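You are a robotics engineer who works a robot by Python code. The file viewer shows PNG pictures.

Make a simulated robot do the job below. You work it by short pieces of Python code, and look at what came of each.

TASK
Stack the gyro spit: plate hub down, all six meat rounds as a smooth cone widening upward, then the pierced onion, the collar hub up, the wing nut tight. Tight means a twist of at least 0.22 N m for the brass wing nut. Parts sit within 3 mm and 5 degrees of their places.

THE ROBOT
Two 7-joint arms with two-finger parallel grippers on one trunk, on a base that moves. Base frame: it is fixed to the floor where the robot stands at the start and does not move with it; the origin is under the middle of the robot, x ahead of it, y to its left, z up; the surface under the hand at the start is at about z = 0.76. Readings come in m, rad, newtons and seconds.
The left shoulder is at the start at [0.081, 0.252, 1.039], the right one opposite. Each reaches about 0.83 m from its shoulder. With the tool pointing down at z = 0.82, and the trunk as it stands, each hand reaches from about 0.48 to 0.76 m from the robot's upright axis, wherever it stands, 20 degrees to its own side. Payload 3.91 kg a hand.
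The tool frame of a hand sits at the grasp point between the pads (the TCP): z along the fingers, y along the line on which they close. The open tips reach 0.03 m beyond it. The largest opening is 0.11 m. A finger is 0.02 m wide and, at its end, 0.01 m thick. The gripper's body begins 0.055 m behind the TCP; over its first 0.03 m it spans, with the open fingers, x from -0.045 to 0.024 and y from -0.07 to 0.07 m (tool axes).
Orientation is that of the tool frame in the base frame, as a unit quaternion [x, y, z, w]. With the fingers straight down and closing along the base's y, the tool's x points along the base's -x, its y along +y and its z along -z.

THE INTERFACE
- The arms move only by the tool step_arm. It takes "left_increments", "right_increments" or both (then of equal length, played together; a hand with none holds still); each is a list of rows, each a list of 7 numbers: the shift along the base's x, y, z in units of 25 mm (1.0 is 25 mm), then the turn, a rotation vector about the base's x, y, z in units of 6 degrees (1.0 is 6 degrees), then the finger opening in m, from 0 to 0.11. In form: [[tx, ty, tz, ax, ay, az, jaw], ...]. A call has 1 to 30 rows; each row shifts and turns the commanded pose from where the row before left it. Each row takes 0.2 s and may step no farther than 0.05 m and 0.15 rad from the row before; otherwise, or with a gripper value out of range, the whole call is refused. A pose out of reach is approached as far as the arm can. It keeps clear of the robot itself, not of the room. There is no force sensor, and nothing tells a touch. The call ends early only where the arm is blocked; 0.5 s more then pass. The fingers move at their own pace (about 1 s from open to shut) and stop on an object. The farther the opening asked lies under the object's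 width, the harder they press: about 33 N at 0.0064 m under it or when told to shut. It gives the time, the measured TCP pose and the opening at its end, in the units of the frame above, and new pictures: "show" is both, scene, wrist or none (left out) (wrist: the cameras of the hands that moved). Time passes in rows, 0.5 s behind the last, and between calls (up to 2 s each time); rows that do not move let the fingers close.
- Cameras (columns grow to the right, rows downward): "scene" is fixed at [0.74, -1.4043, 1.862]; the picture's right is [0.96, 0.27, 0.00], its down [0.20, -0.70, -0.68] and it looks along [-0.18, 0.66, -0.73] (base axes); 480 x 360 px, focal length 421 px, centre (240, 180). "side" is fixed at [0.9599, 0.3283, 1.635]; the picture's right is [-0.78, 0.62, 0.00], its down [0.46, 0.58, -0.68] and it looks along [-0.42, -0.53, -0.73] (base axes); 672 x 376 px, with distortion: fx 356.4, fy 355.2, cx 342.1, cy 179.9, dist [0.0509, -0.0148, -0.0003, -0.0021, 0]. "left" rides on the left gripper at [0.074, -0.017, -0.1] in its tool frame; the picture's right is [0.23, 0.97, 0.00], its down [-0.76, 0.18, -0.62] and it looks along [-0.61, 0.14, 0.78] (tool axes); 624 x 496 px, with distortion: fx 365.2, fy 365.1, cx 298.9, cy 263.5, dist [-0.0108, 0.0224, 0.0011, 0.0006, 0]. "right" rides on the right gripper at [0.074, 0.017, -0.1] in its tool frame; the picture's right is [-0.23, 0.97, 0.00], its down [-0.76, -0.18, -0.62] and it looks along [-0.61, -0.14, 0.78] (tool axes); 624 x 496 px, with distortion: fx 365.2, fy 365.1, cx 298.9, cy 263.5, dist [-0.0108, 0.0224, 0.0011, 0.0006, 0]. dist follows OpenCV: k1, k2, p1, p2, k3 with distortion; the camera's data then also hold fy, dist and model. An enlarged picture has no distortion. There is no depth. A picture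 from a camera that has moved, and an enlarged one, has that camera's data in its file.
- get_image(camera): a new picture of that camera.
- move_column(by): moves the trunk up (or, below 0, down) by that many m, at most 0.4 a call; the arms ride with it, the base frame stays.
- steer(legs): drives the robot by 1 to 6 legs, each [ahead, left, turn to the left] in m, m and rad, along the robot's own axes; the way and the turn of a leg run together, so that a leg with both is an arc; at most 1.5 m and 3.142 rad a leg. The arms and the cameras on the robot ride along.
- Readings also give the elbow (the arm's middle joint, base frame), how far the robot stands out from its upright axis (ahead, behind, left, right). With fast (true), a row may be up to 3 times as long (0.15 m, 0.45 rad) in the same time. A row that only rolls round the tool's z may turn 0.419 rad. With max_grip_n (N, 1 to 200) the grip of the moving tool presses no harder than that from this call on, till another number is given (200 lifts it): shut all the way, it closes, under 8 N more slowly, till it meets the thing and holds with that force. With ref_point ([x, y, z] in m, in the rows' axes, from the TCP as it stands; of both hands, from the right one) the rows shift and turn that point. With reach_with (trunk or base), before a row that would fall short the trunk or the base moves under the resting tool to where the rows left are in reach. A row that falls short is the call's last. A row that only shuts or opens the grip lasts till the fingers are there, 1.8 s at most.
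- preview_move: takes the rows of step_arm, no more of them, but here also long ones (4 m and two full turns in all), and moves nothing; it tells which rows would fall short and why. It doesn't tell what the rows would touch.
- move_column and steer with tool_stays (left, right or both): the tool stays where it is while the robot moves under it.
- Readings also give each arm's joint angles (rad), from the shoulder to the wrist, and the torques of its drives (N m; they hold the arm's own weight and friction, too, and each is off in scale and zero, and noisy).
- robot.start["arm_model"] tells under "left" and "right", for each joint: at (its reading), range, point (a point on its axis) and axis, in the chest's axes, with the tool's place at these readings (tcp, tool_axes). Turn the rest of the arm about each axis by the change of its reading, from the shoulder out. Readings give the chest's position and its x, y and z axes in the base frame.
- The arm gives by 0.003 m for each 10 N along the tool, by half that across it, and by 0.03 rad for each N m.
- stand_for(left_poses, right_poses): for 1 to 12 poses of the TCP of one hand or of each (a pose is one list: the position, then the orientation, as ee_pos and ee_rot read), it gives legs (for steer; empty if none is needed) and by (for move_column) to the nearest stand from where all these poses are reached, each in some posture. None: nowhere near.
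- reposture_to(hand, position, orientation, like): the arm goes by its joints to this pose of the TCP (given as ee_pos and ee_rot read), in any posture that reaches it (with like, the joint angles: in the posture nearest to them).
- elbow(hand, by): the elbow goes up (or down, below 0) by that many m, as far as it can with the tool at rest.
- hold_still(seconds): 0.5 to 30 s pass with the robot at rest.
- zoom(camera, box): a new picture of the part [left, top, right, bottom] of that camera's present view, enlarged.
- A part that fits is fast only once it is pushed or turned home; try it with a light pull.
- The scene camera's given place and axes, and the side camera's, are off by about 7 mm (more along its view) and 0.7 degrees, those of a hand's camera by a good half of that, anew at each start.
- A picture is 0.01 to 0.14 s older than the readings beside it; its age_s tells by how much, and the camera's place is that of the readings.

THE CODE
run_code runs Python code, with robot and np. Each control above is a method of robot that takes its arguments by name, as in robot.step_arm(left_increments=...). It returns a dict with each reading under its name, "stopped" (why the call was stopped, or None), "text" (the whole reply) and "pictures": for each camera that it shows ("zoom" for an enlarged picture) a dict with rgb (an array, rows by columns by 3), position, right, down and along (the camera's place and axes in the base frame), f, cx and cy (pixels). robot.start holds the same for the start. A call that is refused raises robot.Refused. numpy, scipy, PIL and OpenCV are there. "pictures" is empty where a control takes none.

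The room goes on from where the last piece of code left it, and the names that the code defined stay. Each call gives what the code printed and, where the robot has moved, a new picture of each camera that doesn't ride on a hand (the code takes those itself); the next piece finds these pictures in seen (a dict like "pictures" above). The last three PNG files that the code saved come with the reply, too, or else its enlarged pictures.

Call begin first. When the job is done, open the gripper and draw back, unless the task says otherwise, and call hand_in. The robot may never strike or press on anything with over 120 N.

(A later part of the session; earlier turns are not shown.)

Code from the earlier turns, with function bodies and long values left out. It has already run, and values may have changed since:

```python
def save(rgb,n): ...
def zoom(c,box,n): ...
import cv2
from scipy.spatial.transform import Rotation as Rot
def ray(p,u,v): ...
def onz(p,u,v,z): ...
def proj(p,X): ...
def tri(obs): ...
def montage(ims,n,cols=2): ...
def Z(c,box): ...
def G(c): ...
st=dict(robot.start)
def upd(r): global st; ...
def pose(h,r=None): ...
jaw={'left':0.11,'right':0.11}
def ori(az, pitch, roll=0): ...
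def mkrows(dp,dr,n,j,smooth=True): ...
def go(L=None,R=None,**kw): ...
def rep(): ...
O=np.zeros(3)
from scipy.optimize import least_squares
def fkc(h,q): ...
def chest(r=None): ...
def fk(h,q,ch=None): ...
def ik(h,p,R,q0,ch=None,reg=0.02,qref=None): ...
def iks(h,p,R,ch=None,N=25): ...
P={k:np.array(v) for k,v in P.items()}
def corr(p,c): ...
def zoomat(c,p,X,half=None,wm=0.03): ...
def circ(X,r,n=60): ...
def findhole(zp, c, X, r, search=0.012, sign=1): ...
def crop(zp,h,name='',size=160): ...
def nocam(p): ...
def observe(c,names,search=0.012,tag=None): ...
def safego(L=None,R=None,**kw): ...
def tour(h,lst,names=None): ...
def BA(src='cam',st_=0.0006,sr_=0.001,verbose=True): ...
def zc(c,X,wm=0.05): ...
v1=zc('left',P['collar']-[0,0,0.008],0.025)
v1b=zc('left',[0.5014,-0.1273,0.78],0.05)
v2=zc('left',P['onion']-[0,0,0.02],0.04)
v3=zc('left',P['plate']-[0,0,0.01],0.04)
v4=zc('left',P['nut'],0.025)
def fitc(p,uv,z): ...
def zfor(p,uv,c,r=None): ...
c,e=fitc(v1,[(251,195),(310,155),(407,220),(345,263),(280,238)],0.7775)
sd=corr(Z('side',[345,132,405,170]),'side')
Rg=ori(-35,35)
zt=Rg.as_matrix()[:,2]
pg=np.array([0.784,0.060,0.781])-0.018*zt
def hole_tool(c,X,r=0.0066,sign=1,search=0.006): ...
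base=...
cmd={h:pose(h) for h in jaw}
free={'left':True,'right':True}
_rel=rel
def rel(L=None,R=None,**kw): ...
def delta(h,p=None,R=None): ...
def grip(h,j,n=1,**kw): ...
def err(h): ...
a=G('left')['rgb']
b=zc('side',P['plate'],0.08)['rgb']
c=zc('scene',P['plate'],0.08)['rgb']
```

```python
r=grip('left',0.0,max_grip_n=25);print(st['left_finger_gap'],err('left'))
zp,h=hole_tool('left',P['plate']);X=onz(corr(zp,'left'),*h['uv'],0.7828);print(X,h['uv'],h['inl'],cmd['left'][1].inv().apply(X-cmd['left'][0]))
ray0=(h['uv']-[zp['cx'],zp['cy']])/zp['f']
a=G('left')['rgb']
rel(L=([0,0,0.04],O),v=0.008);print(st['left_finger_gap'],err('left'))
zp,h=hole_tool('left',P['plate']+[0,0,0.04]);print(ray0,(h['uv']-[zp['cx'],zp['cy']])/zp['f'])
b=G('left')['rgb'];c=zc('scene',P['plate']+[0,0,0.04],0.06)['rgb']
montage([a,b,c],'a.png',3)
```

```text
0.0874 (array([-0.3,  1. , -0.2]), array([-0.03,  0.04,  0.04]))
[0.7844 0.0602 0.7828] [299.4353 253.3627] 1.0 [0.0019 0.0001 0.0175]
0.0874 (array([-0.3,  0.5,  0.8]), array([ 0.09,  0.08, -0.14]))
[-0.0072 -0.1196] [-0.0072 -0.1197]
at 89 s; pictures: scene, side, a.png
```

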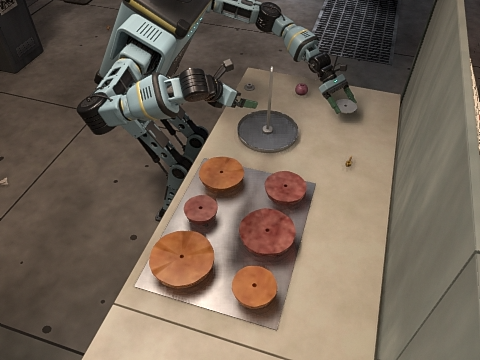

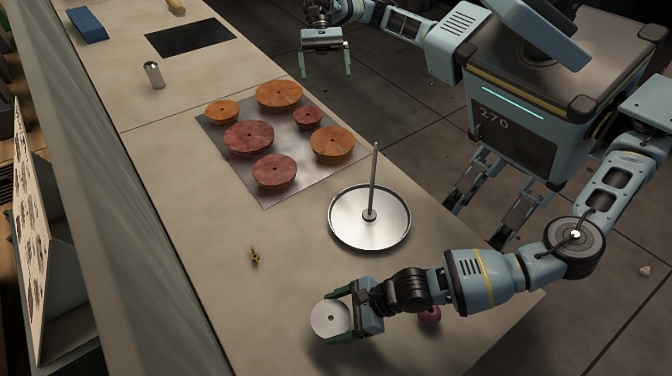

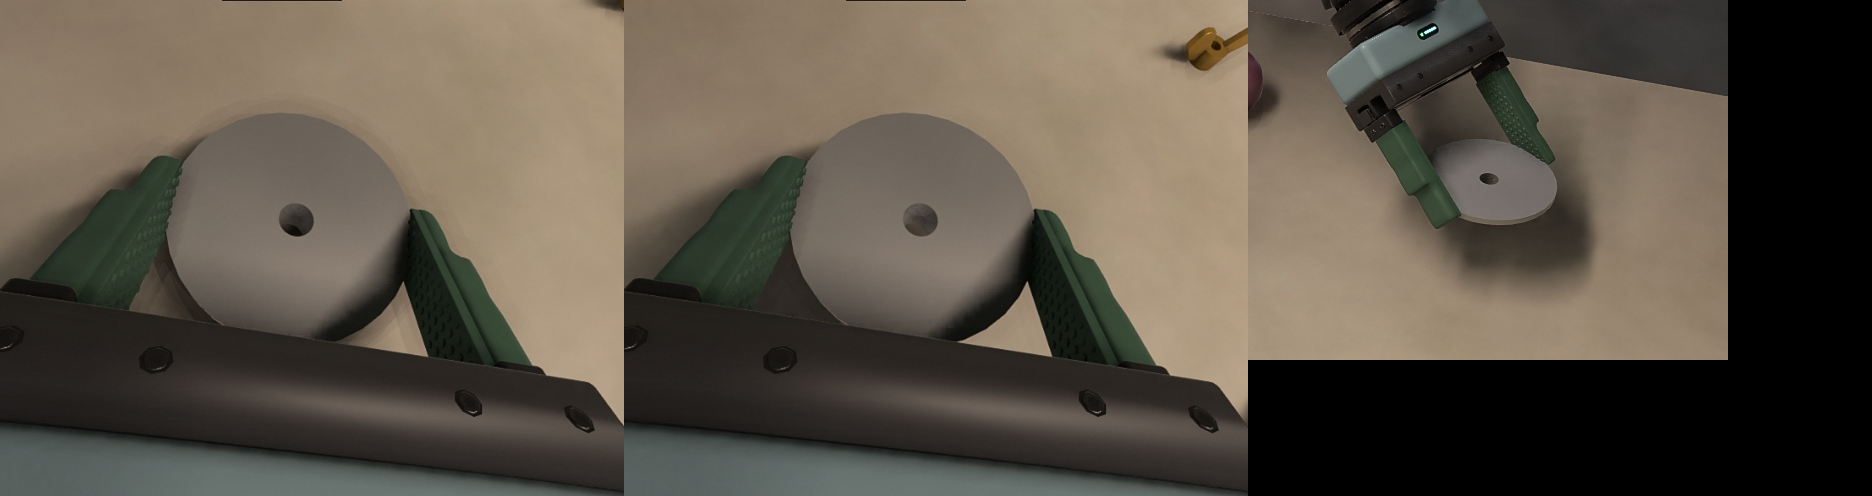

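```python
off=np.array([0.0019,0.0001,0.0175])
def mark(zp,pts,col=(0,255,255),rad=None):
    im=zp['rgb'].copy() if isinstance(zp,dict) else None
    for X in pts:
        X=np.atleast_2d(X)
        for uv in proj(zp,X):
            u,v=np.round(uv-0.5).astype(int)
            if len(X)==1: cv2.drawMarker(im,(int(u),int(v)),col,0,9,1)
            else: cv2.circle(im,(int(u),int(v)),0,col,-1)
    return im
T=P['tip'].copy()
ims=[mark(zc(c,T,0.012),[T,circ(T-[0,0,0.025],0.006)]) for c in('side','scene')]
safego(L=([0.70,0.04,1.13],ori(-50,35)),v=0.025)
Rs=ori(-75,35)
safego(L=(T+[0,0,0.022+0.025]-Rs.apply(off),Rs),v=0.015);rep();print(err('left'))
H=cmd['left'][0]+cmd['left'][1].apply(off)
ob=[]
for c in('side','scene','left'):
    zp,h=hole_tool(c,H);q=corr(zp,c);ob.append((q,*h['uv']));print(c,h['inl'],h['r'],onz(q,*h['uv'],H[2]))
print(tri(ob[:2]),H,T)
ims+=[mark(zc(c,H-[0,0,0.02],0.05),[T,H,circ(H,0.045)]) for c in('side','scene')]
montage(ims,'a.png')
```

```text
left [ 0.4978 -0.1126  1.1206] z [ 0.216 -0.791 -0.572] x [ 0.148 -0.553  0.82 ] gap 0.0874 q [2.332, 0.342, -1.525, 1.742, -1.45, 0.703, 0.169] tq [21.11, 2.99, 14.6, -2.9, -0.22, -1.76, 0.0] el [0.3829, 0.3382, 1.1945]
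right [ 0.4474 -0.3995  1.1199] z [ 0.402  0.712 -0.575] x [0.282 0.502 0.818] gap 0.1097 q [0.054, 1.531, 0.843, 1.864, -0.843, 1.237, -0.756] tq [6.74, 11.67, 7.85, -0.36, 0.38, -0.51, 0.05] el [0.091, -0.5853, 1.1113]
t 96.6 base [0.0041, -0.0017, 0.001] chest [0.0512, 0.0003, 1.1222] [0.558, 0.299, 0.393, 0.647]
(array([ 0.2, -0.2, -0.4]), array([-0.04, -0.13,  0.16]))
side 0.9666666666666667 0.006432285189533756 [ 0.5008 -0.1283  1.1125]
scene 0.8 0.006353417037045838 [ 0.5021 -0.1267  1.1125]
left 1.0 0.006542802148096569 [ 0.5018 -0.1273  1.1125]
(array([ 0.5019, -0.1275,  1.1133]), [np.float64(0.0003592643855564124), np.float64(0.00035926438555636297)]) [ 0.5015 -0.1273  1.1125] [ 0.5014 -0.1273  1.0656]
at 97 s; pictures: scene, side, a.png
```

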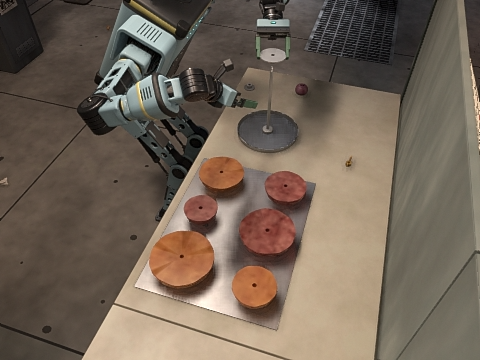

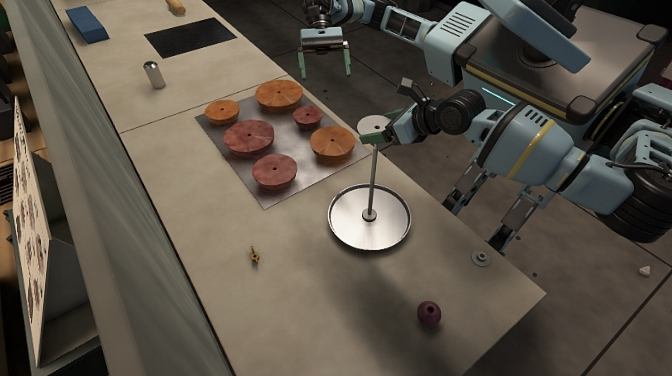

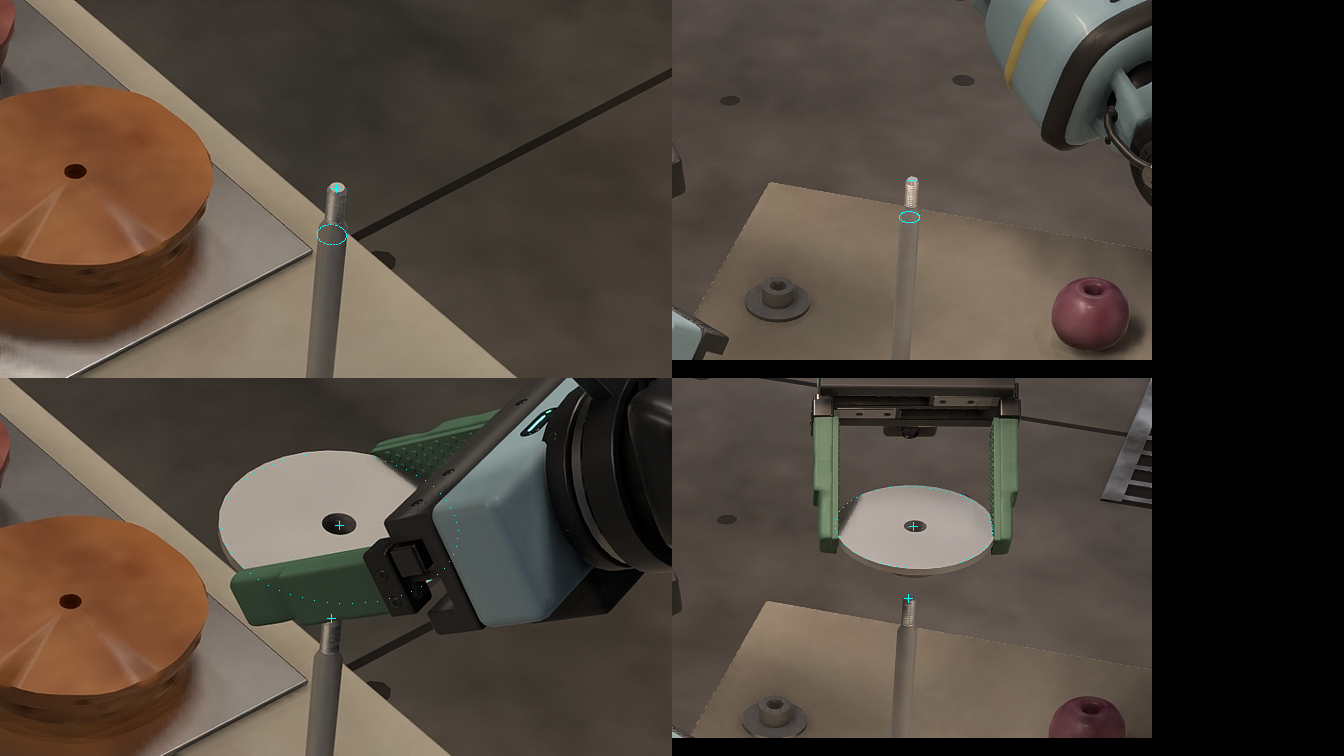

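```python
def tq(h): return np.array(st[h+'_joint torques'])
def jac(h):
    p,R,pts,axs=fk(h,st[h+'_joint angles']);return np.array([np.r_[np.cross(a,p-x),a] for a,x in zip(axs,pts)]).T
def force(h,t0):
    w=1/np.array([.4,.4,.3,.25,.08,.08,.05]);J=jac(h)[:3]
    return -np.linalg.lstsq(J.T*w[:,None],(tq(h)-t0)*w,rcond=None)[0].round(1)
rel(L=([-0.0003,0,-0.02],O),v=0.004);t0=tq('left');free['left']=False
for dz in (0.012,0.012):
    rel(L=([0,0,-dz],O),v=0.003);print(err('left'),force('left',t0))
H=cmd['left'][0]+cmd['left'][1].apply(off);print(H)
montage([mark(zc(c,H,0.02),[T,H]) for c in('left','side','scene')],'a.png',2)
```

```text
(array([ 0.6, -0.8,  0.9]), array([-0.03, -0.1 ,  0.13])) [ 0.4  0.3 -0. ]
(array([ 0.1,  0.4, -0.5]), array([-0.04, -0.03, -0.09])) [ 0.3 -0.3 -0.6]
[ 0.5014 -0.1276  1.0688]
at 102 s; pictures: scene, side, a.png
```

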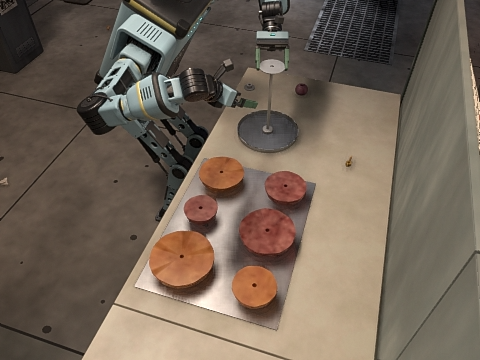

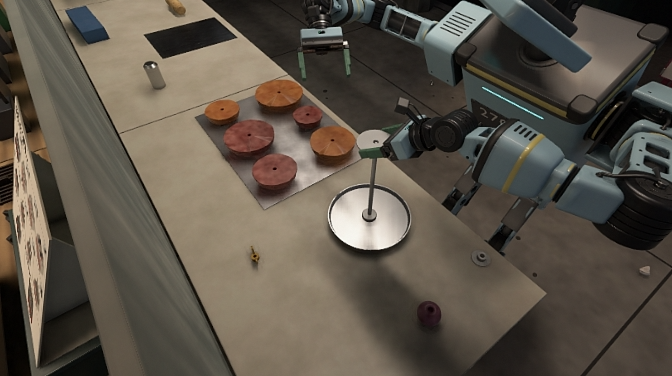

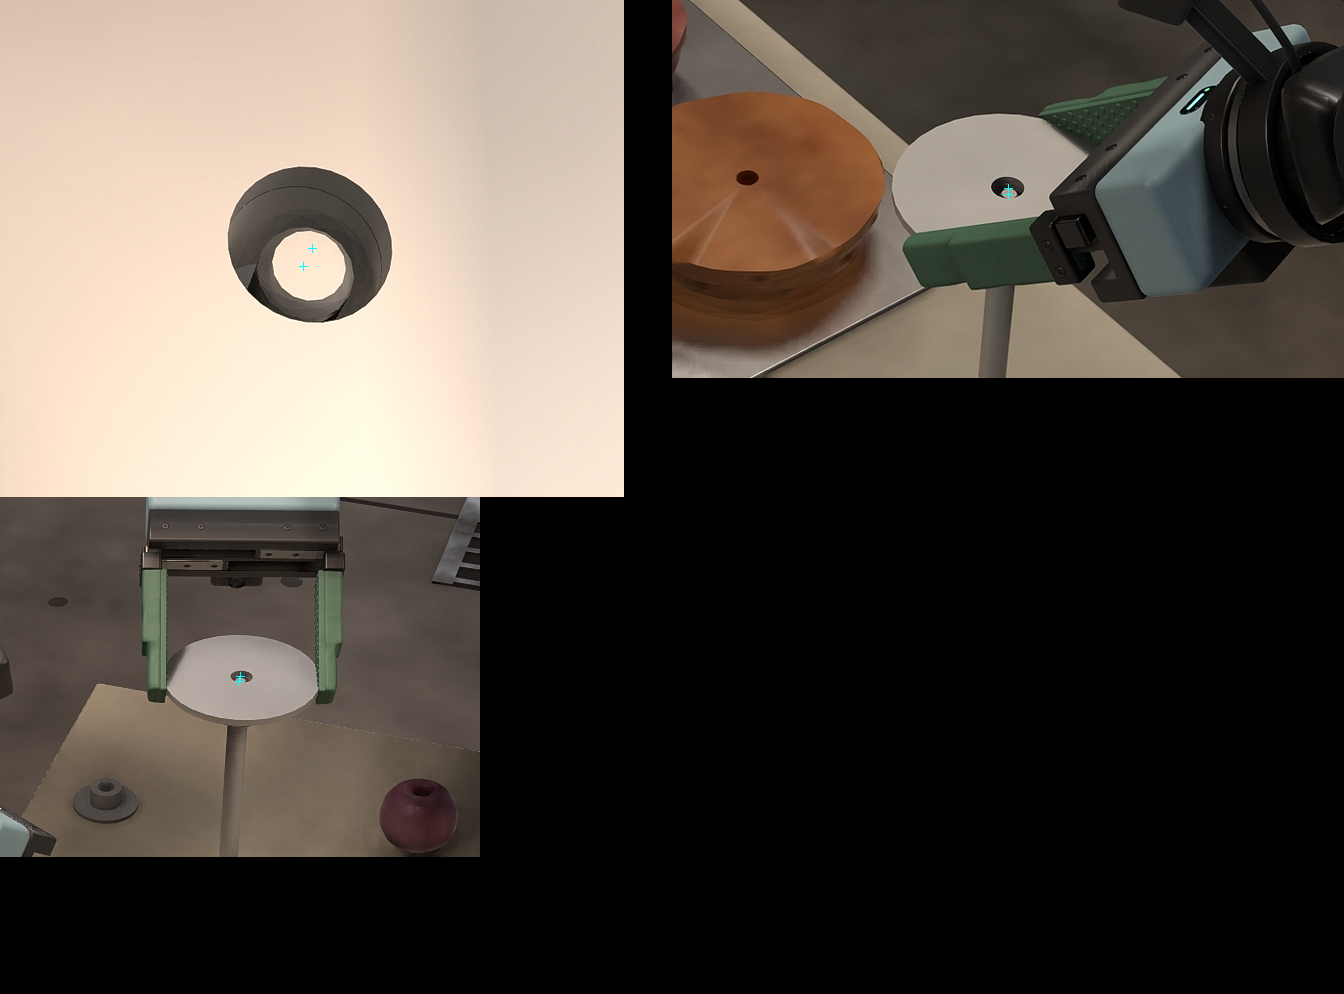

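```python
print(rel(L=([0,0,-0.26],O),preview=True)['text'])
for dz in (0.012,0.018,0.03,0.04,0.04,0.04,0.04,0.03):
    t0=tq('left');r=rel(L=([0,0,-dz],O),v=0.006);f=force('left',t0)
    print(round(cmd['left'][0][2],4),err('left'),f,st['left_finger_gap'])
    if r['stopped'] or abs(err('left')[0][2])>3: break
H=cmd['left'][0]+cmd['left'][1].apply(off);print(H);rep()
montage([mark(zc(c,H,w),[H]) for c,w in(('left',0.02),('side',0.1),('scene',0.06))],'a.png',2)
```

```text
every row is in reach
1.0652 (array([-0.3,  0.3,  1.3]), array([-0.01,  0.01, -0.03])) [-1.4  2.5  1.5] 0.0874
1.0472 (array([ 0.5, -0.1,  2. ]), array([-0.01,  0.01, -0.03])) [ 1. -2. -1.] 0.0874
1.0172 (array([0.7, 0. , 1.1]), array([-0.04, -0.03, -0.09])) [ 1.8 -1.4 -1.6] 0.0874
0.9772 (array([-0.2,  0.1, -0. ]), array([0.25, 0.01, 0.08])) [-1.5  3.8  1.6] 0.0874
0.9372 (array([-0.8, -0.4, -1. ]), array([-0.04, -0.03, -0.09])) [ 2.2 -2.5 -0.1] 0.0874
0.8972 (array([-0.4,  0. ,  0.9]), array([0.01, 0.12, 0.02])) [-0.5  0.7 -0.2] 0.0874
0.8572 (array([-0.9, -0.4,  0.1]), array([ 0.22, -0.03,  0.02])) [ 2.1 -1.  -1.6] 0.0874
0.8272 (array([ 0.5, -0.2,  0.8]), array([ 0.07, -0.05,  0.01])) [ 1.7 -0.7  0.9] 0.0874
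[ 0.5014 -0.1276  0.8188]
left [ 0.4979 -0.1128  0.828 ] z [ 0.214 -0.79  -0.574] x [ 0.148 -0.555  0.819] gap 0.0874 q [1.826, 0.304, -1.796, 1.658, -2.107, 0.354, 0.311] tq [21.76, 0.08, 13.79, 0.07, -0.21, -1.72, 0.08] el [0.3842, 0.3231, 1.0268]
right [ 0.4484 -0.399   1.1197] z [ 0.402  0.712 -0.575] x [0.282 0.502 0.818] gap 0.1097 q [0.045, 1.529, 0.845, 1.864, -0.843, 1.234, -0.757] tq [6.71, 12.01, 7.79, -0.23, 0.38, -0.5, 0.04] el [0.0909, -0.5851, 1.1122]
t 115.5 base [0.0041, -0.0017, 0.001] chest [0.0512, 0.0005, 1.1239] [0.557, 0.299, 0.389, 0.647]
at 116 s; pictures: scene, side, a.png
```

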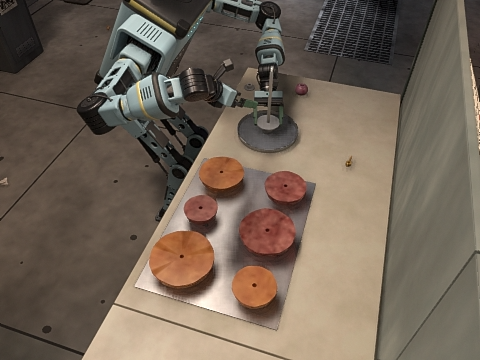

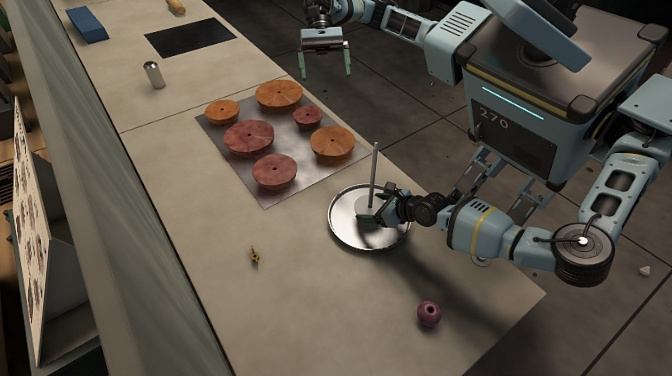

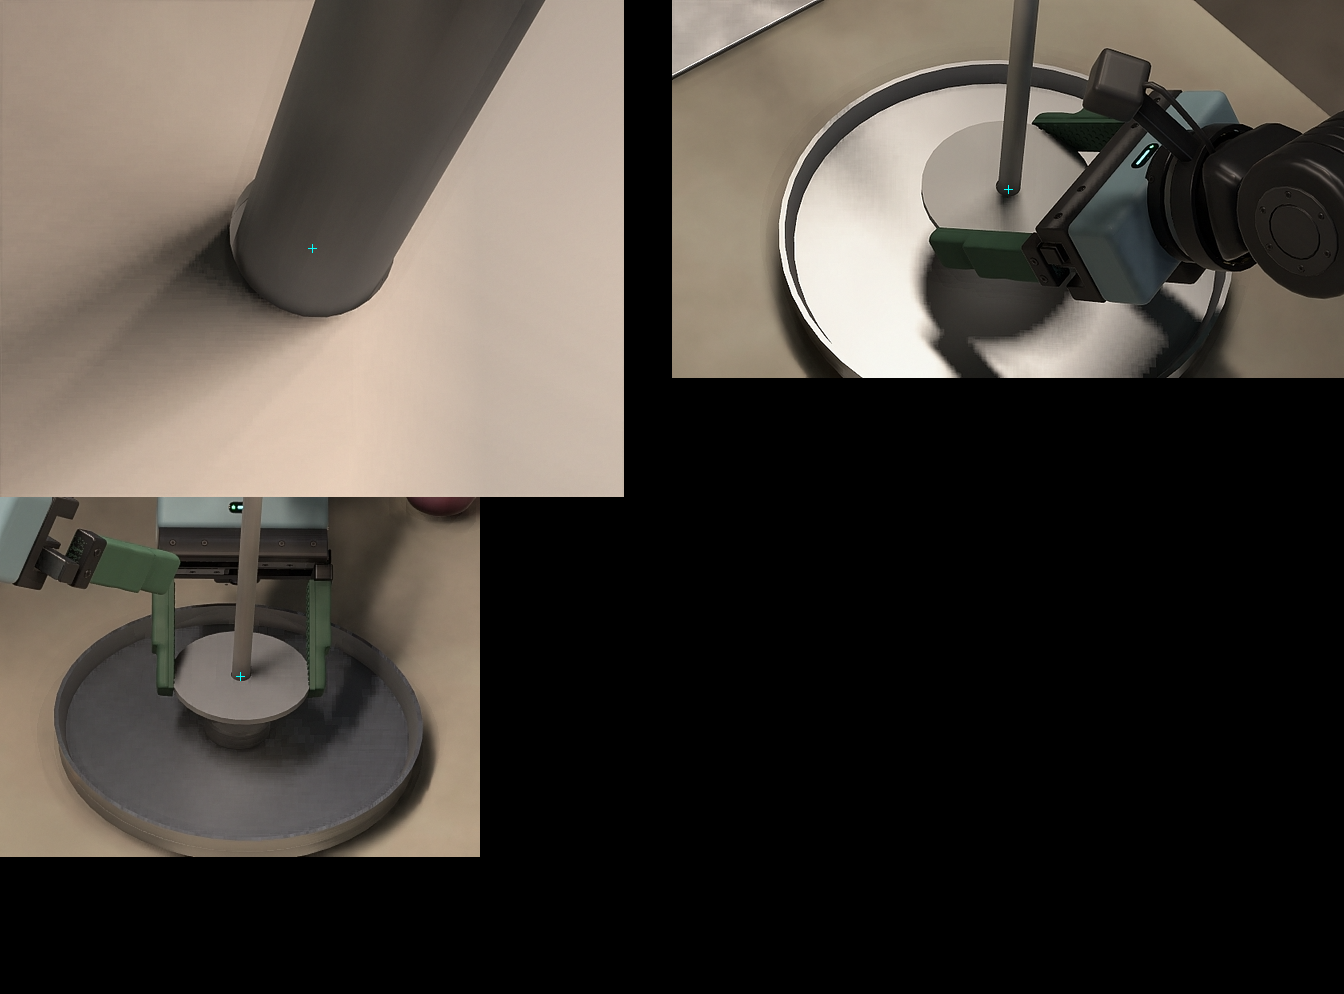

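```python
t0=tq('left')
for dz in (0.006,0.003,0.0015,0.0015):
    r=rel(L=([0,0,-dz],O),v=0.002);f=force('left',t0)
    print(round(cmd['left'][0][2],4),err('left'),f,tq('left'))
    if f[2]>4: break
grip('left',0.11);free['left']=True
rel(L=([-0.02,0.075,0.05],O),v=0.012)
rep()
Hp=np.array([T[0],T[1],0.8085])
montage([mark(zc(c,Hp,w),[circ(Hp,0.045)]) for c,w in(('left',0.06),('side',0.06),('scene',0.06))],'a.png',2)
```

```text
0.8212 (array([0.5, 0.1, 0.4]), array([ 0.16,  0.14, -0.17])) [-2.2  1.3  0.8] [22.87 -0.02 13.64 -0.75 -0.35 -1.68 -0.02]
0.8182 (array([-0.1,  0.4,  1.1]), array([ 0.06,  0.09, -0.06])) [-0.  -0.2 -0.6] [22.34  0.14 13.73  0.05 -0.22 -1.81  0.04]
0.8167 (array([0.1, 0.1, 0.6]), array([ 0.06,  0.09, -0.06])) [ 0.2 -1.1 -0.1] [21.26  0.66 13.95  0.14 -0.32 -1.59  0.02]
0.8152 (array([0.1, 0.1, 2.1]), array([ 0.06,  0.09, -0.06])) [-1.8  3.1  3.8] [20.2  -0.27 13.   -0.54 -0.31 -1.48 -0.01]
left [ 0.479  -0.0368  0.867 ] z [ 0.212 -0.791 -0.574] x [ 0.149 -0.555  0.819] gap 0.1101 q [1.936, 0.543, -1.834, 1.916, -2.073, 0.356, 0.319] tq [19.33, 1.33, 11.45, -0.46, -0.08, -0.95, 0.04] el [0.3643, 0.3992, 1.0625]
right [ 0.4483 -0.3991  1.1199] z [ 0.401  0.712 -0.576] x [0.28  0.503 0.818] gap 0.1097 q [0.047, 1.531, 0.846, 1.864, -0.843, 1.236, -0.756] tq [6.75, 12.24, 7.69, -0.19, 0.36, -0.53, 0.02] el [0.0909, -0.5851, 1.1122]
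t 121.7 base [0.0041, -0.0017, 0.001] chest [0.0519, -0.0, 1.1226] [0.549, 0.299, 0.468, 0.647]
at 122 s; pictures: scene, side, a.png
```

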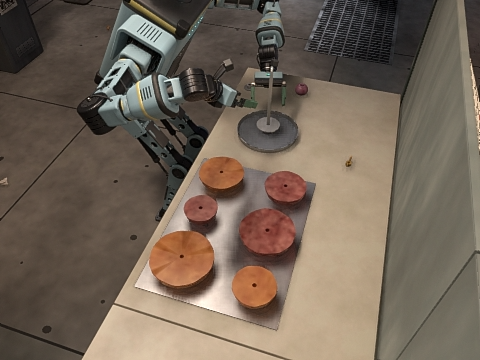

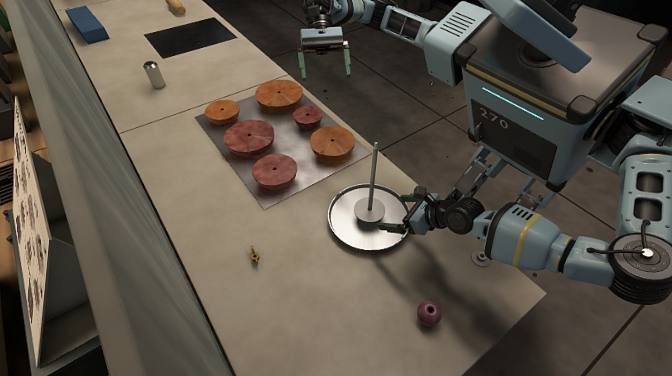

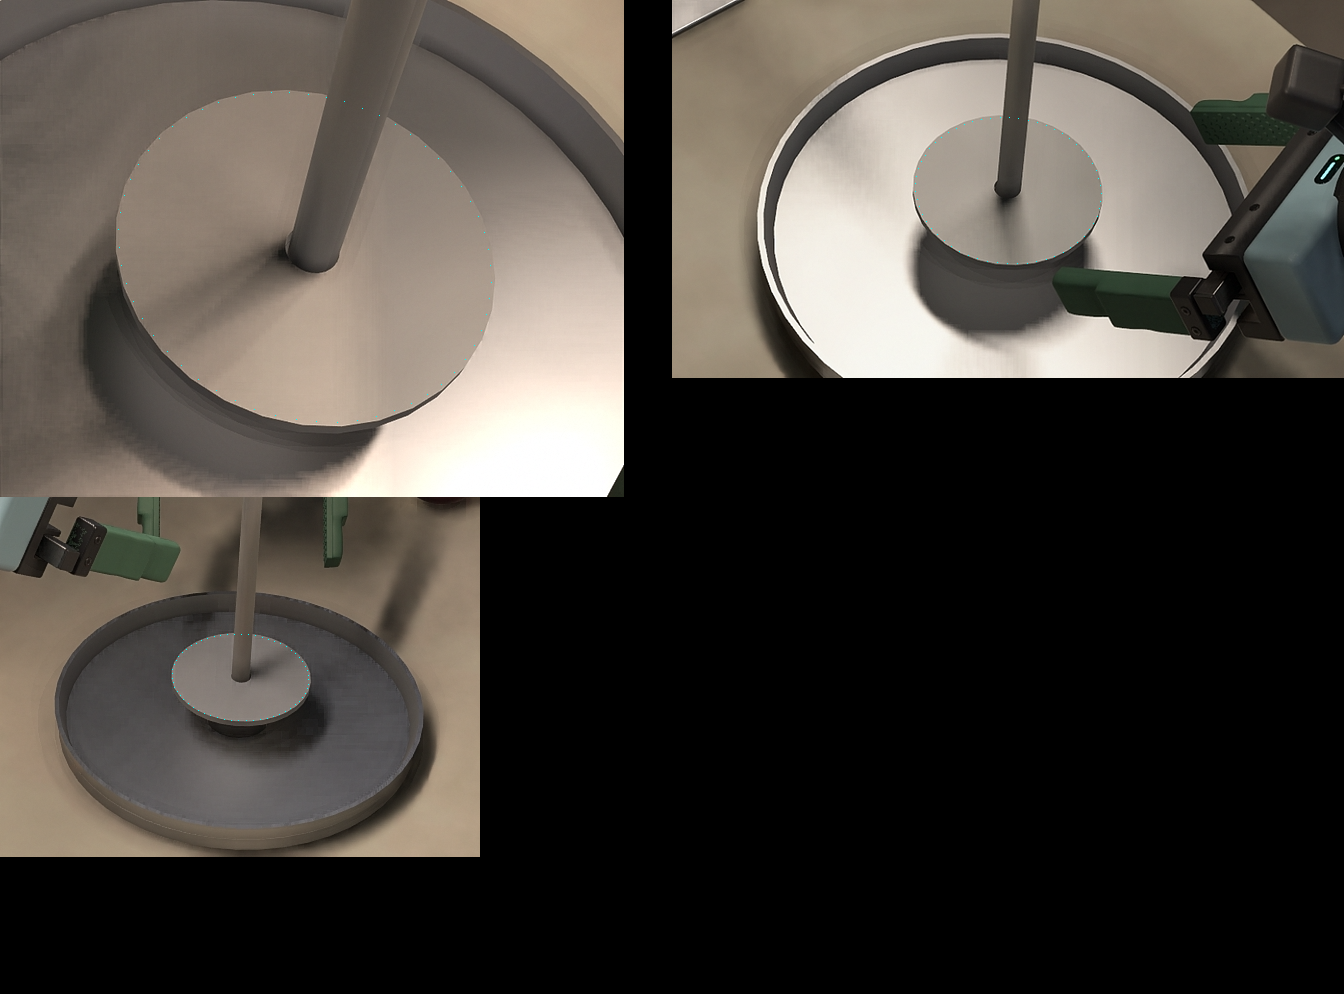

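```python
rel(L=([-0.02,0.05,0.05],O),v=0.02)
safego(L=([0.42,0.12,1.16],ori(-90,50)))
R_=ori(90,50);p_=np.array([0.42,-0.25,1.16])
q,e,m=ik('right',p_,R_,np.array([2.19,0.67,-1.05,1.74,-1.08,1.3,-0.41]));print(q,e,m)
def repost(h,p_,R_,q):
    try:
        upd(robot.reposture_to(hand=h,position=list(map(float,p_)),orientation=R_.as_quat().tolist(),like=list(map(float,q))));cmd[h]=(np.array(p_,float),R_)
    except robot.Refused as ex: print('refused',ex)
p1=np.array([0.45,-0.42,1.18]);R1=ori(70,45)
q,e,m=ik('right',p1,R1,np.array([2.19,0.9,-1.05,1.74,-1.08,1.3,-0.41]));print(q,e,m)
repost('right',p1,R1,q);rep()
```

```text
[ 2.1759  1.1618 -1.0831  1.9148 -0.862   1.5452 -0.619 ] 9.468822101971316e-05 0.46192637226523536
[ 2.1161  1.3817 -0.9894  1.5996 -0.9031  1.6697 -0.7513] 0.00017421556342415984 0.33745240699330425
left [0.419  0.1182 1.1598] z [-0.002 -0.642 -0.767] x [-0.001 -0.767  0.642] gap 0.1101 q [2.567, 0.913, -1.559, 1.984, -0.82, 1.178, -0.469] tq [17.51, -1.15, 12.19, -3.7, 0.33, -0.69, 0.06] el [0.2687, 0.4943, 1.2194]
right [ 0.4505 -0.4204  1.1788] z [ 0.241  0.668 -0.704] x [0.245 0.66  0.71 ] gap 0.1097 q [1.99, 1.363, -0.831, 1.599, -0.929, 1.695, -0.728] tq [10.74, 1.29, 7.94, 0.35, 0.41, -0.5, 0.06] el [0.1609, -0.5732, 1.1209]
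t 131.7 base [0.0041, -0.0017, 0.001] chest [0.0499, 0.0005, 1.1212] [0.521, 0.299, 0.562, 0.647]
at 132 s; pictures: scene, side
```

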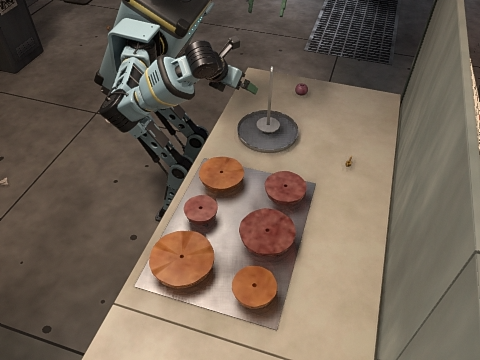

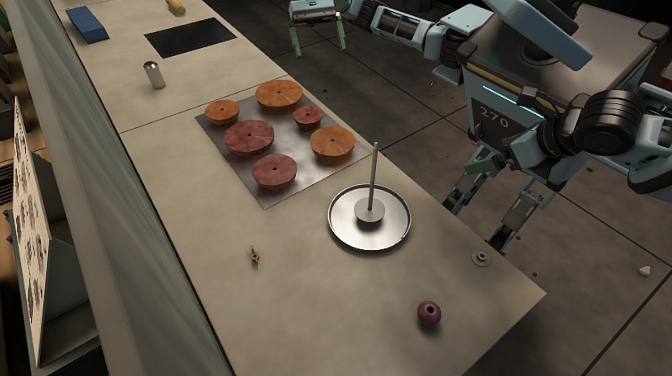

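```python
safego(R=([0.42,-0.12,1.16],ori(90,50)));rep()
def base(): return np.array(st['robot x, y, heading'])
def drive(dx,dy,dth=0.0,**kw):
    b0=base();r=upd(robot.steer(legs=[[float(dx),float(dy),float(dth)]],**kw));b1=base()
    Rz=Rot.from_euler('z',b1[2]-b0[2])
    if not kw:
        for h in jaw:
            p,R_=cmd[h];cmd[h]=(Rz.apply(p-[b0[0],b0[1],0])+[b1[0],b1[1],0],Rz*R_)
    print('base',b0,'->',b1,err('left'),err('right'));return r
r=drive(0,-0.607);print(r['text'])
```

```text
left [0.4192 0.1181 1.1594] z [-0.001 -0.643 -0.765] x [-0.003 -0.765  0.643] gap 0.1101 q [2.578, 0.909, -1.548, 1.979, -0.815, 1.189, -0.464] tq [14.14, -0.66, 9.99, -3.42, 0.25, -0.61, 0.02] el [0.2701, 0.4951, 1.215]
right [ 0.4204 -0.1199  1.1603] z [ 0.001  0.643 -0.765] x [0.003 0.765 0.643] gap 0.1097 q [2.121, 0.813, -0.967, 1.979, -1.061, 1.457, -0.258] tq [12.66, -0.35, 6.94, -1.09, -0.01, -0.61, 0.05] el [0.315, -0.4761, 1.132]
t 135.1 base [0.0041, -0.0017, 0.001] chest [0.0521, 0.0004, 1.1174] [0.49, 0.301, 0.562, 0.555]
base [ 0.0041 -0.0017  0.001 ] -> [-0.009  -0.5994 -0.014 ] (array([ 9.5, -4.2, -2. ]), array([ 0.04,  0.02, -0.22])) (array([ 7.1, -4.6, -0.2]), array([ 0.19,  0.17, -0.08]))
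time: 140.7
left_ee_pos: [0.418, -0.4883, 1.1582]
left_ee_rot: [-0.658, 0.671, -0.239, -0.244]
left_finger_gap: 0.1101
left_joint angles: [2.578, 0.909, -1.548, 1.979, -0.815, 1.187, -0.464]
left_joint torques: [14.67, -0.88, 10.1, -3.83, 0.26, -0.55, 0.11]
left_elbow: [0.2737, -0.1089, 1.217]
right_ee_pos: [0.4123, -0.7285, 1.1599]
right_ee_rot: [0.67, 0.658, 0.244, -0.242]
right_finger_gap: 0.1097
right_joint angles: [2.119, 0.815, -0.965, 1.979, -1.061, 1.457, -0.26]
right_joint torques: [13.04, -0.9, 6.82, -1.35, 0.04, -0.56, 0.04]
right_elbow: [0.3046, -1.084, 1.1355]
trunk travel left (down, up): [-0.372, 0.143]
robot x, y, heading: [-0.009, -0.5994, -0.014]
stands out: [0.49, 0.301, 0.562, 0.556]
chest position: [0.0476, -0.6012, 1.1175]
chest axes: [[0.8726, -0.0132, -0.4883], [0.0154, 0.9999, 0.0005], [0.4882, -0.008, 0.8727]]
at 141 s; pictures: scene, side
```

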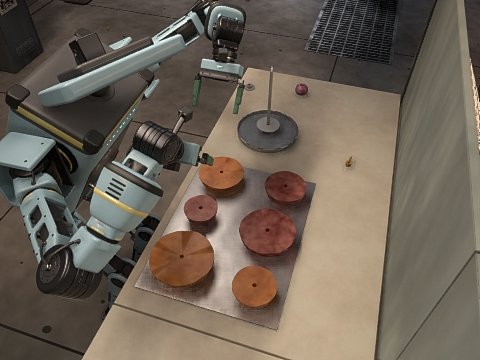

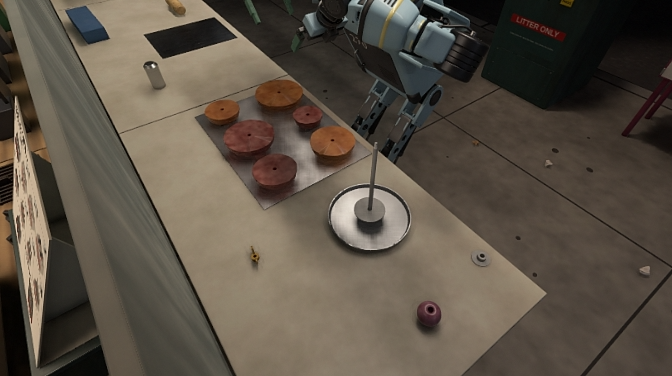

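```python
def drive(dx,dy,dth=0.0):
    r=upd(robot.steer(legs=[[float(dx),float(dy),float(dth)]]));resync();print('base',base(),err('left'),err('right'));return r
def resync():
    yaw=np.mean([(pose(h)[1]*cmd[h][1].inv()).as_rotvec()[2] for h in jaw]);Rz=Rot.from_euler('z',yaw)
    t=np.mean([pose(h)[0]-Rz.apply(cmd[h][0]) for h in jaw],0);t[2]=0
    for h in jaw: cmd[h]=(Rz.apply(cmd[h][0])+t,Rz*cmd[h][1])
resync();print(err('left'),err('right'))
c=P['r1']
safego(L=([c[0],c[1]+0.09,0.90],ori(-90,50)),R=([c[0],c[1]-0.09,0.90],ori(90,50)),v=0.02);rep()
ob=[]
for h in jaw:
    zp,hh=hole_tool(h,c,search=0.01);q=corr(zp,h);ob.append((q,*hh['uv']));print(h,onz(q,*hh['uv'],0.8132),hh['inl'])
print(tri(ob),c)
montage([G('left')['rgb'],G('right')['rgb'],zc('left',c,0.08)['rgb'],zc('right',c,0.08)['rgb']],'a.png')
```

```text
(array([ 0.9,  0.2, -2. ]), array([ 0.04,  0.02, -0.07])) (array([-0.9, -0.2, -0.2]), array([0.19, 0.17, 0.07]))
left [ 0.3878 -0.519   0.9001] z [-0.003 -0.643 -0.766] x [-0.    -0.766  0.643] gap 0.1101 q [2.199, 0.897, -1.92, 2.26, -1.471, 0.648, -0.314] tq [14.41, 0.55, 10.05, -0.86, -0.04, -0.76, 0.12] el [0.3008, -0.1117, 1.1239]
right [ 0.3883 -0.6979  0.9012] z [-0.001  0.644 -0.765] x [0.002 0.765 0.644] gap 0.1097 q [1.607, 0.904, -1.236, 2.236, -1.587, 1.047, -0.37] tq [11.61, 1.43, 7.16, 1.89, 0.05, -0.49, 0.06] el [0.2645, -1.1007, 1.009]
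t 144.4 base [-0.009, -0.5992, -0.014] chest [0.0485, -0.6026, 1.1153] [0.465, 0.301, 0.566, 0.567]
left [ 0.3871 -0.6082  0.8132] 1.0
right [ 0.3896 -0.6093  0.8132] 1.0
(array([ 0.3883, -0.6087,  0.8119]), [np.float64(0.001247054200810767), np.float64(0.0012470542008107027)]) [ 0.3884 -0.609   0.8132]
at 144 s; pictures: scene, side, a.png
```

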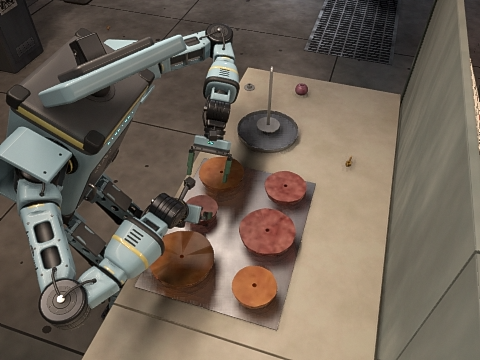

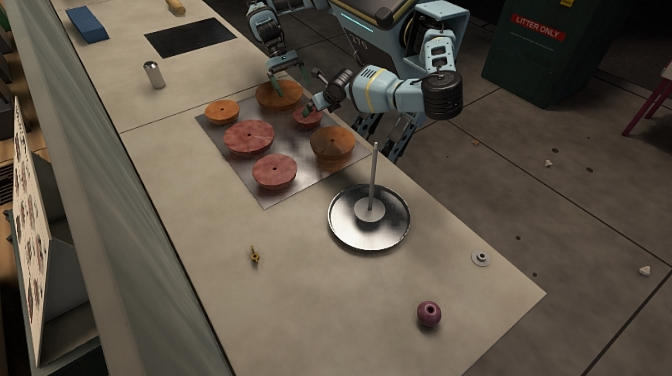

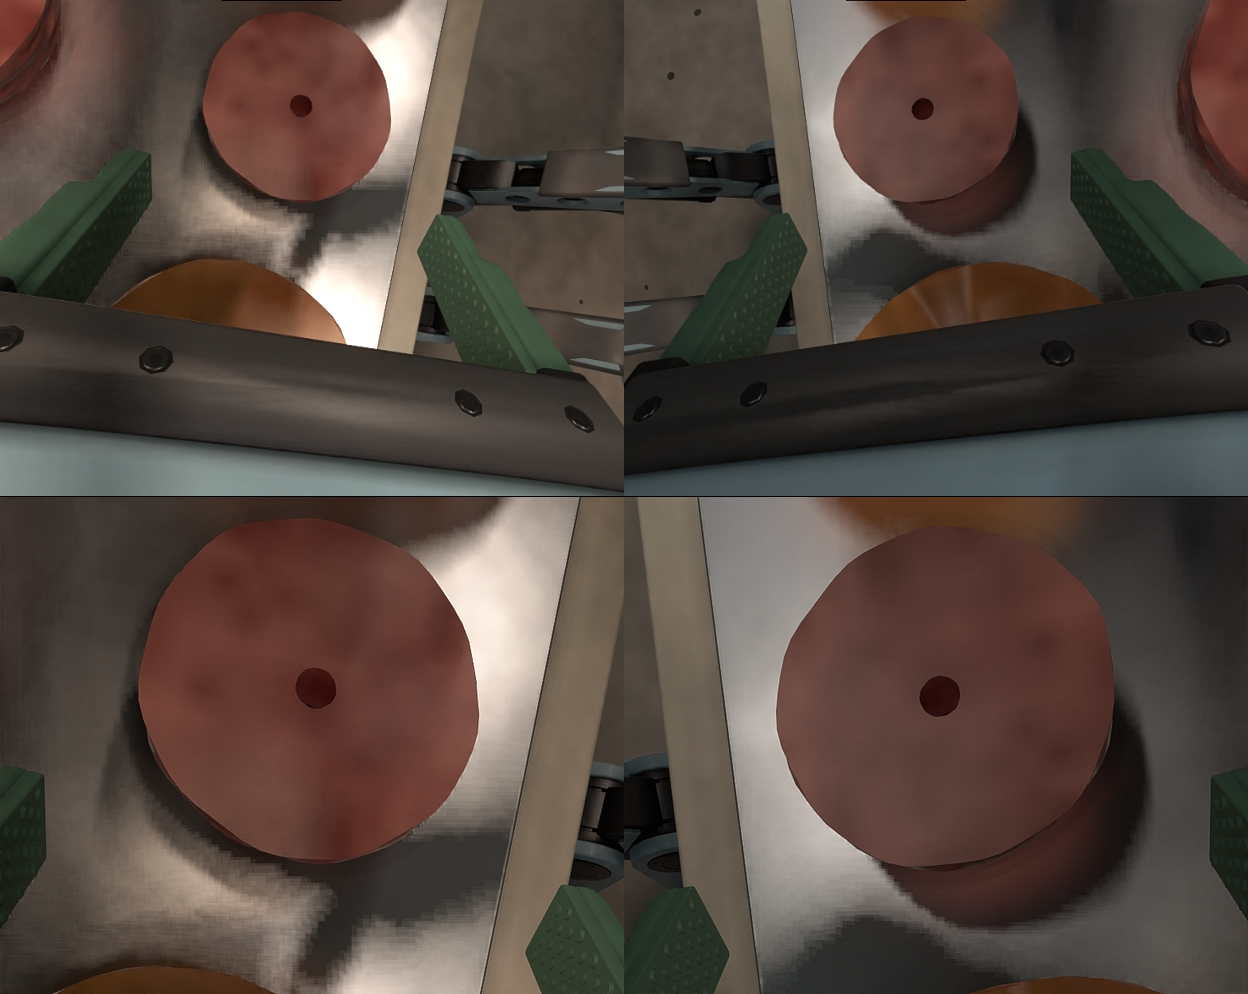

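```python
def tcp_for(c,rad,g,pitch,az,zc_,extra=0.0):
    # az: direction in which the tool points; the upper tip corners touch the circle of radius rad at height zc_
    R_=ori(az,pitch);u=np.array([np.cos(np.radians(az)),np.sin(np.radians(az)),0])
    corner=np.array([c[0],c[1],zc_])-u*(np.sqrt(rad**2-g*g/4)+extra)
    return corner-R_.apply([0.01,0,0.03]),R_
grip('both',0.06,max_grip_n=200)
L_=tcp_for(c,0.0507,0.06,50,-90,0.797,0.011);R_=tcp_for(c,0.0507,0.06,50,90,0.797,0.011);print(L_[0],R_[0])
safego(L=(L_[0]+[0,0,0.035],L_[1]),R=(R_[0]+[0,0,0.035],R_[1]),v=0.01)
safego(L=L_,R=R_,v=0.005);print(err('left'),err('right'));rep()
montage([G('left')['rgb'],G('right')['rgb'],zc('side',c,0.09)['rgb'],zc('scene',c,0.09)['rgb']],'a.png')
```

```text
[ 0.3884 -0.5302  0.8136] [ 0.3884 -0.6878  0.8136]
(array([ 0.4,  0.4, -0.8]), array([-0.02,  0.1 , -0.11])) (array([ 1.6,  0.7, -0.1]), array([ 0.02,  0.02, -0.06]))
left [ 0.3889 -0.5297  0.8126] z [-0.003 -0.643 -0.766] x [-0.    -0.766  0.643] gap 0.0604 q [2.014, 0.806, -2.005, 2.149, -1.695, 0.515, -0.279] tq [15.41, 1.9, 10.18, -0.01, -0.04, -0.63, 0.05] el [0.3222, -0.1322, 1.0773]
right [ 0.3905 -0.6869  0.8134] z [ 0.     0.643 -0.766] x [0.001 0.766 0.643] gap 0.06 q [1.459, 0.85, -1.346, 2.124, -1.752, 0.918, -0.457] tq [11.17, 1.51, 6.98, 3.26, 0.02, -0.54, 0.03] el [0.2608, -1.0878, 0.9734]
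t 149.3 base [-0.009, -0.5992, -0.014] chest [0.0473, -0.6014, 1.1188] [0.453, 0.3, 0.547, 0.552]
at 149 s; pictures: scene, side, a.png
```

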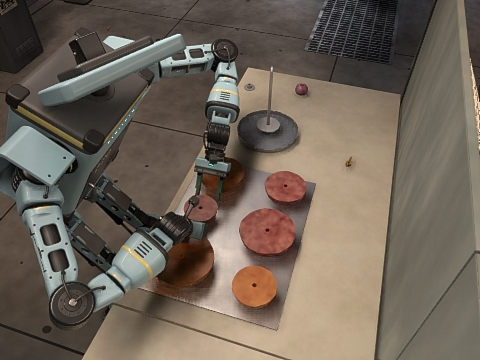

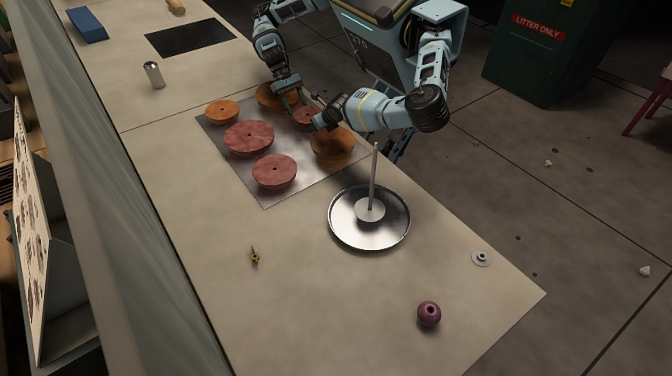

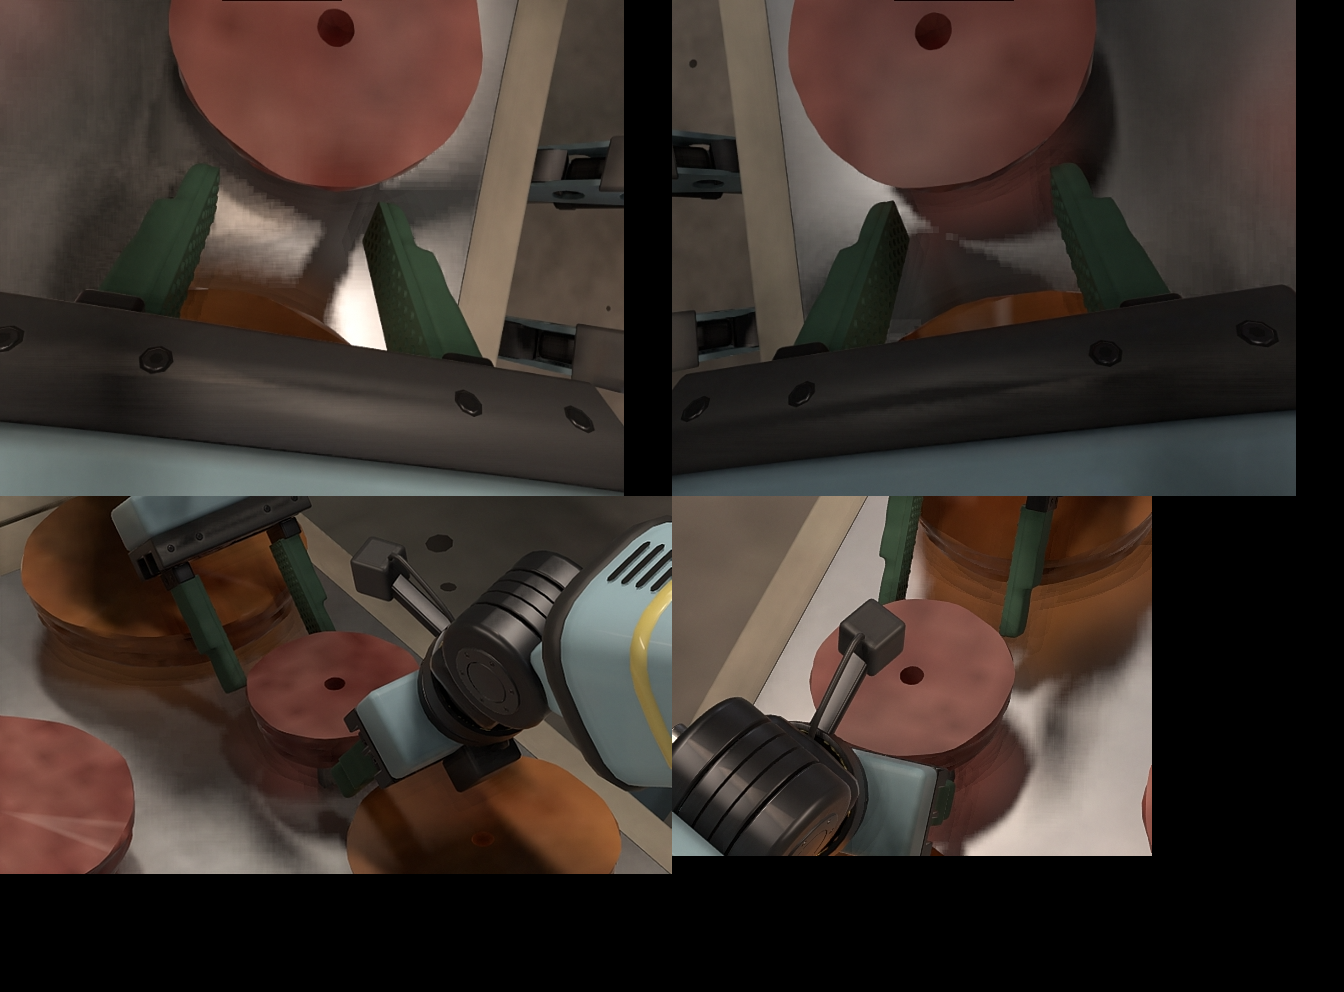

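```python
def campose(h,tp=None):
    t,R_=tp or cmd[h];n=globals()['NOM_'+h];M=(R_*n[1]).as_matrix()
    return dict(position=t+R_.apply(n[0]),right=M[:,0],down=M[:,1],along=M[:,2])
def hole_cmd(h,X,r=0.0066,search=0.008):
    # hole seen by hand h, with the camera put at the commanded pose (no reading noise)
    p=G(h);zp=zoomat(h,p,X,wm=0.02)
    if zp is None: return None,None,None
    hh=findhole(zp,h,X,r,search);q=dict(zp);q.update(campose(h));q=corr(q,h)
    return onz(q,*hh['uv'],X[2]),hh,q
def squeeze(d,u=np.array([0,1.,0]),**kw):
    return rel(L=(-u*d,O),R=(u*d,O),**kw)
def status(X,t0=None,lab=''):
    s=lab
    for h in jaw:
        Xh,hh,q=hole_cmd(h,X)
        s+=f" | {h[0]} hole-tcp {((Xh-cmd[h][0])*1000).round(1) if Xh is not None else None} r{hh['r']*2000 if hh else 0:.2f} err {err(h)[0]} F {force(h,t0[h]) if t0 else ''} g{st[h+'_finger_gap']}"
    print(s)
free['left']=free['right']=False
squeeze(0.004,n=3);t0={h:tq(h) for h in jaw};status(c,t0,'7')
tot=0.004
for d in (0.004,0.002,0.002,0.002):
    squeeze(d,n=3);tot+=d;status(c,t0,f'{11-tot*1000:.0f}')
montage([G('left')['rgb'],G('right')['rgb'],zc('side',c,0.06)['rgb'],zc('scene',c,0.06)['rgb']],'a.png')
```

```text
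7 | l hole-tcp [  0.7 -75.5  -0.1] r13.24 err [-1.   1.1 -1.3] F [-0. -0. -0.] g0.0604 | r hole-tcp [-0.2 74.8 -0.3] r13.12 err [ 0.   0.4 -0.5] F [-0. -0. -0.] g0.06
3 | l hole-tcp [  0.2 -71.3  -0.1] r13.12 err [-0.   1.2 -1.1] F [-0.3  0.4  0.8] g0.0604 | r hole-tcp [-0.7 70.8 -0.3] r13.17 err [-0.1 -0.5 -0. ] F [ 0.3  0.4 -1. ] g0.06
1 | l hole-tcp [  0.2 -69.9  -0.1] r13.08 err [ 0.8  2.4 -0.1] F [-0.3 -0.2  0.5] g0.0604 | r hole-tcp [-0.1 69.2 -0.3] r13.09 err [ 0.2  0.8 -0.7] F [-0.1 -1.1  0.5] g0.06
-1 | l hole-tcp [ -0.5 -68.3  -0.1] r13.11 err [ 0.2  1.6 -1.2] F [ 0.3  4.7 -0.1] g0.0598 | r hole-tcp [ 0.8 68.3 -0.3] r13.20 err [-1.5 -1.4 -1.1] F [-0.5 -2.7 -0.8] g0.0602
-3 | l hole-tcp [ -0.6 -68.2  -0.1] r13.10 err [ 0.2  3.4 -1.3] F [ 0.3  7.6 -0.8] g0.06 | r hole-tcp [ 0.7 68.2 -0.3] r13.19 err [-1.3 -3.1 -1. ] F [-0.9 -7.8 -2. ] g0.0603
at 154 s; pictures: scene, side, a.png
```

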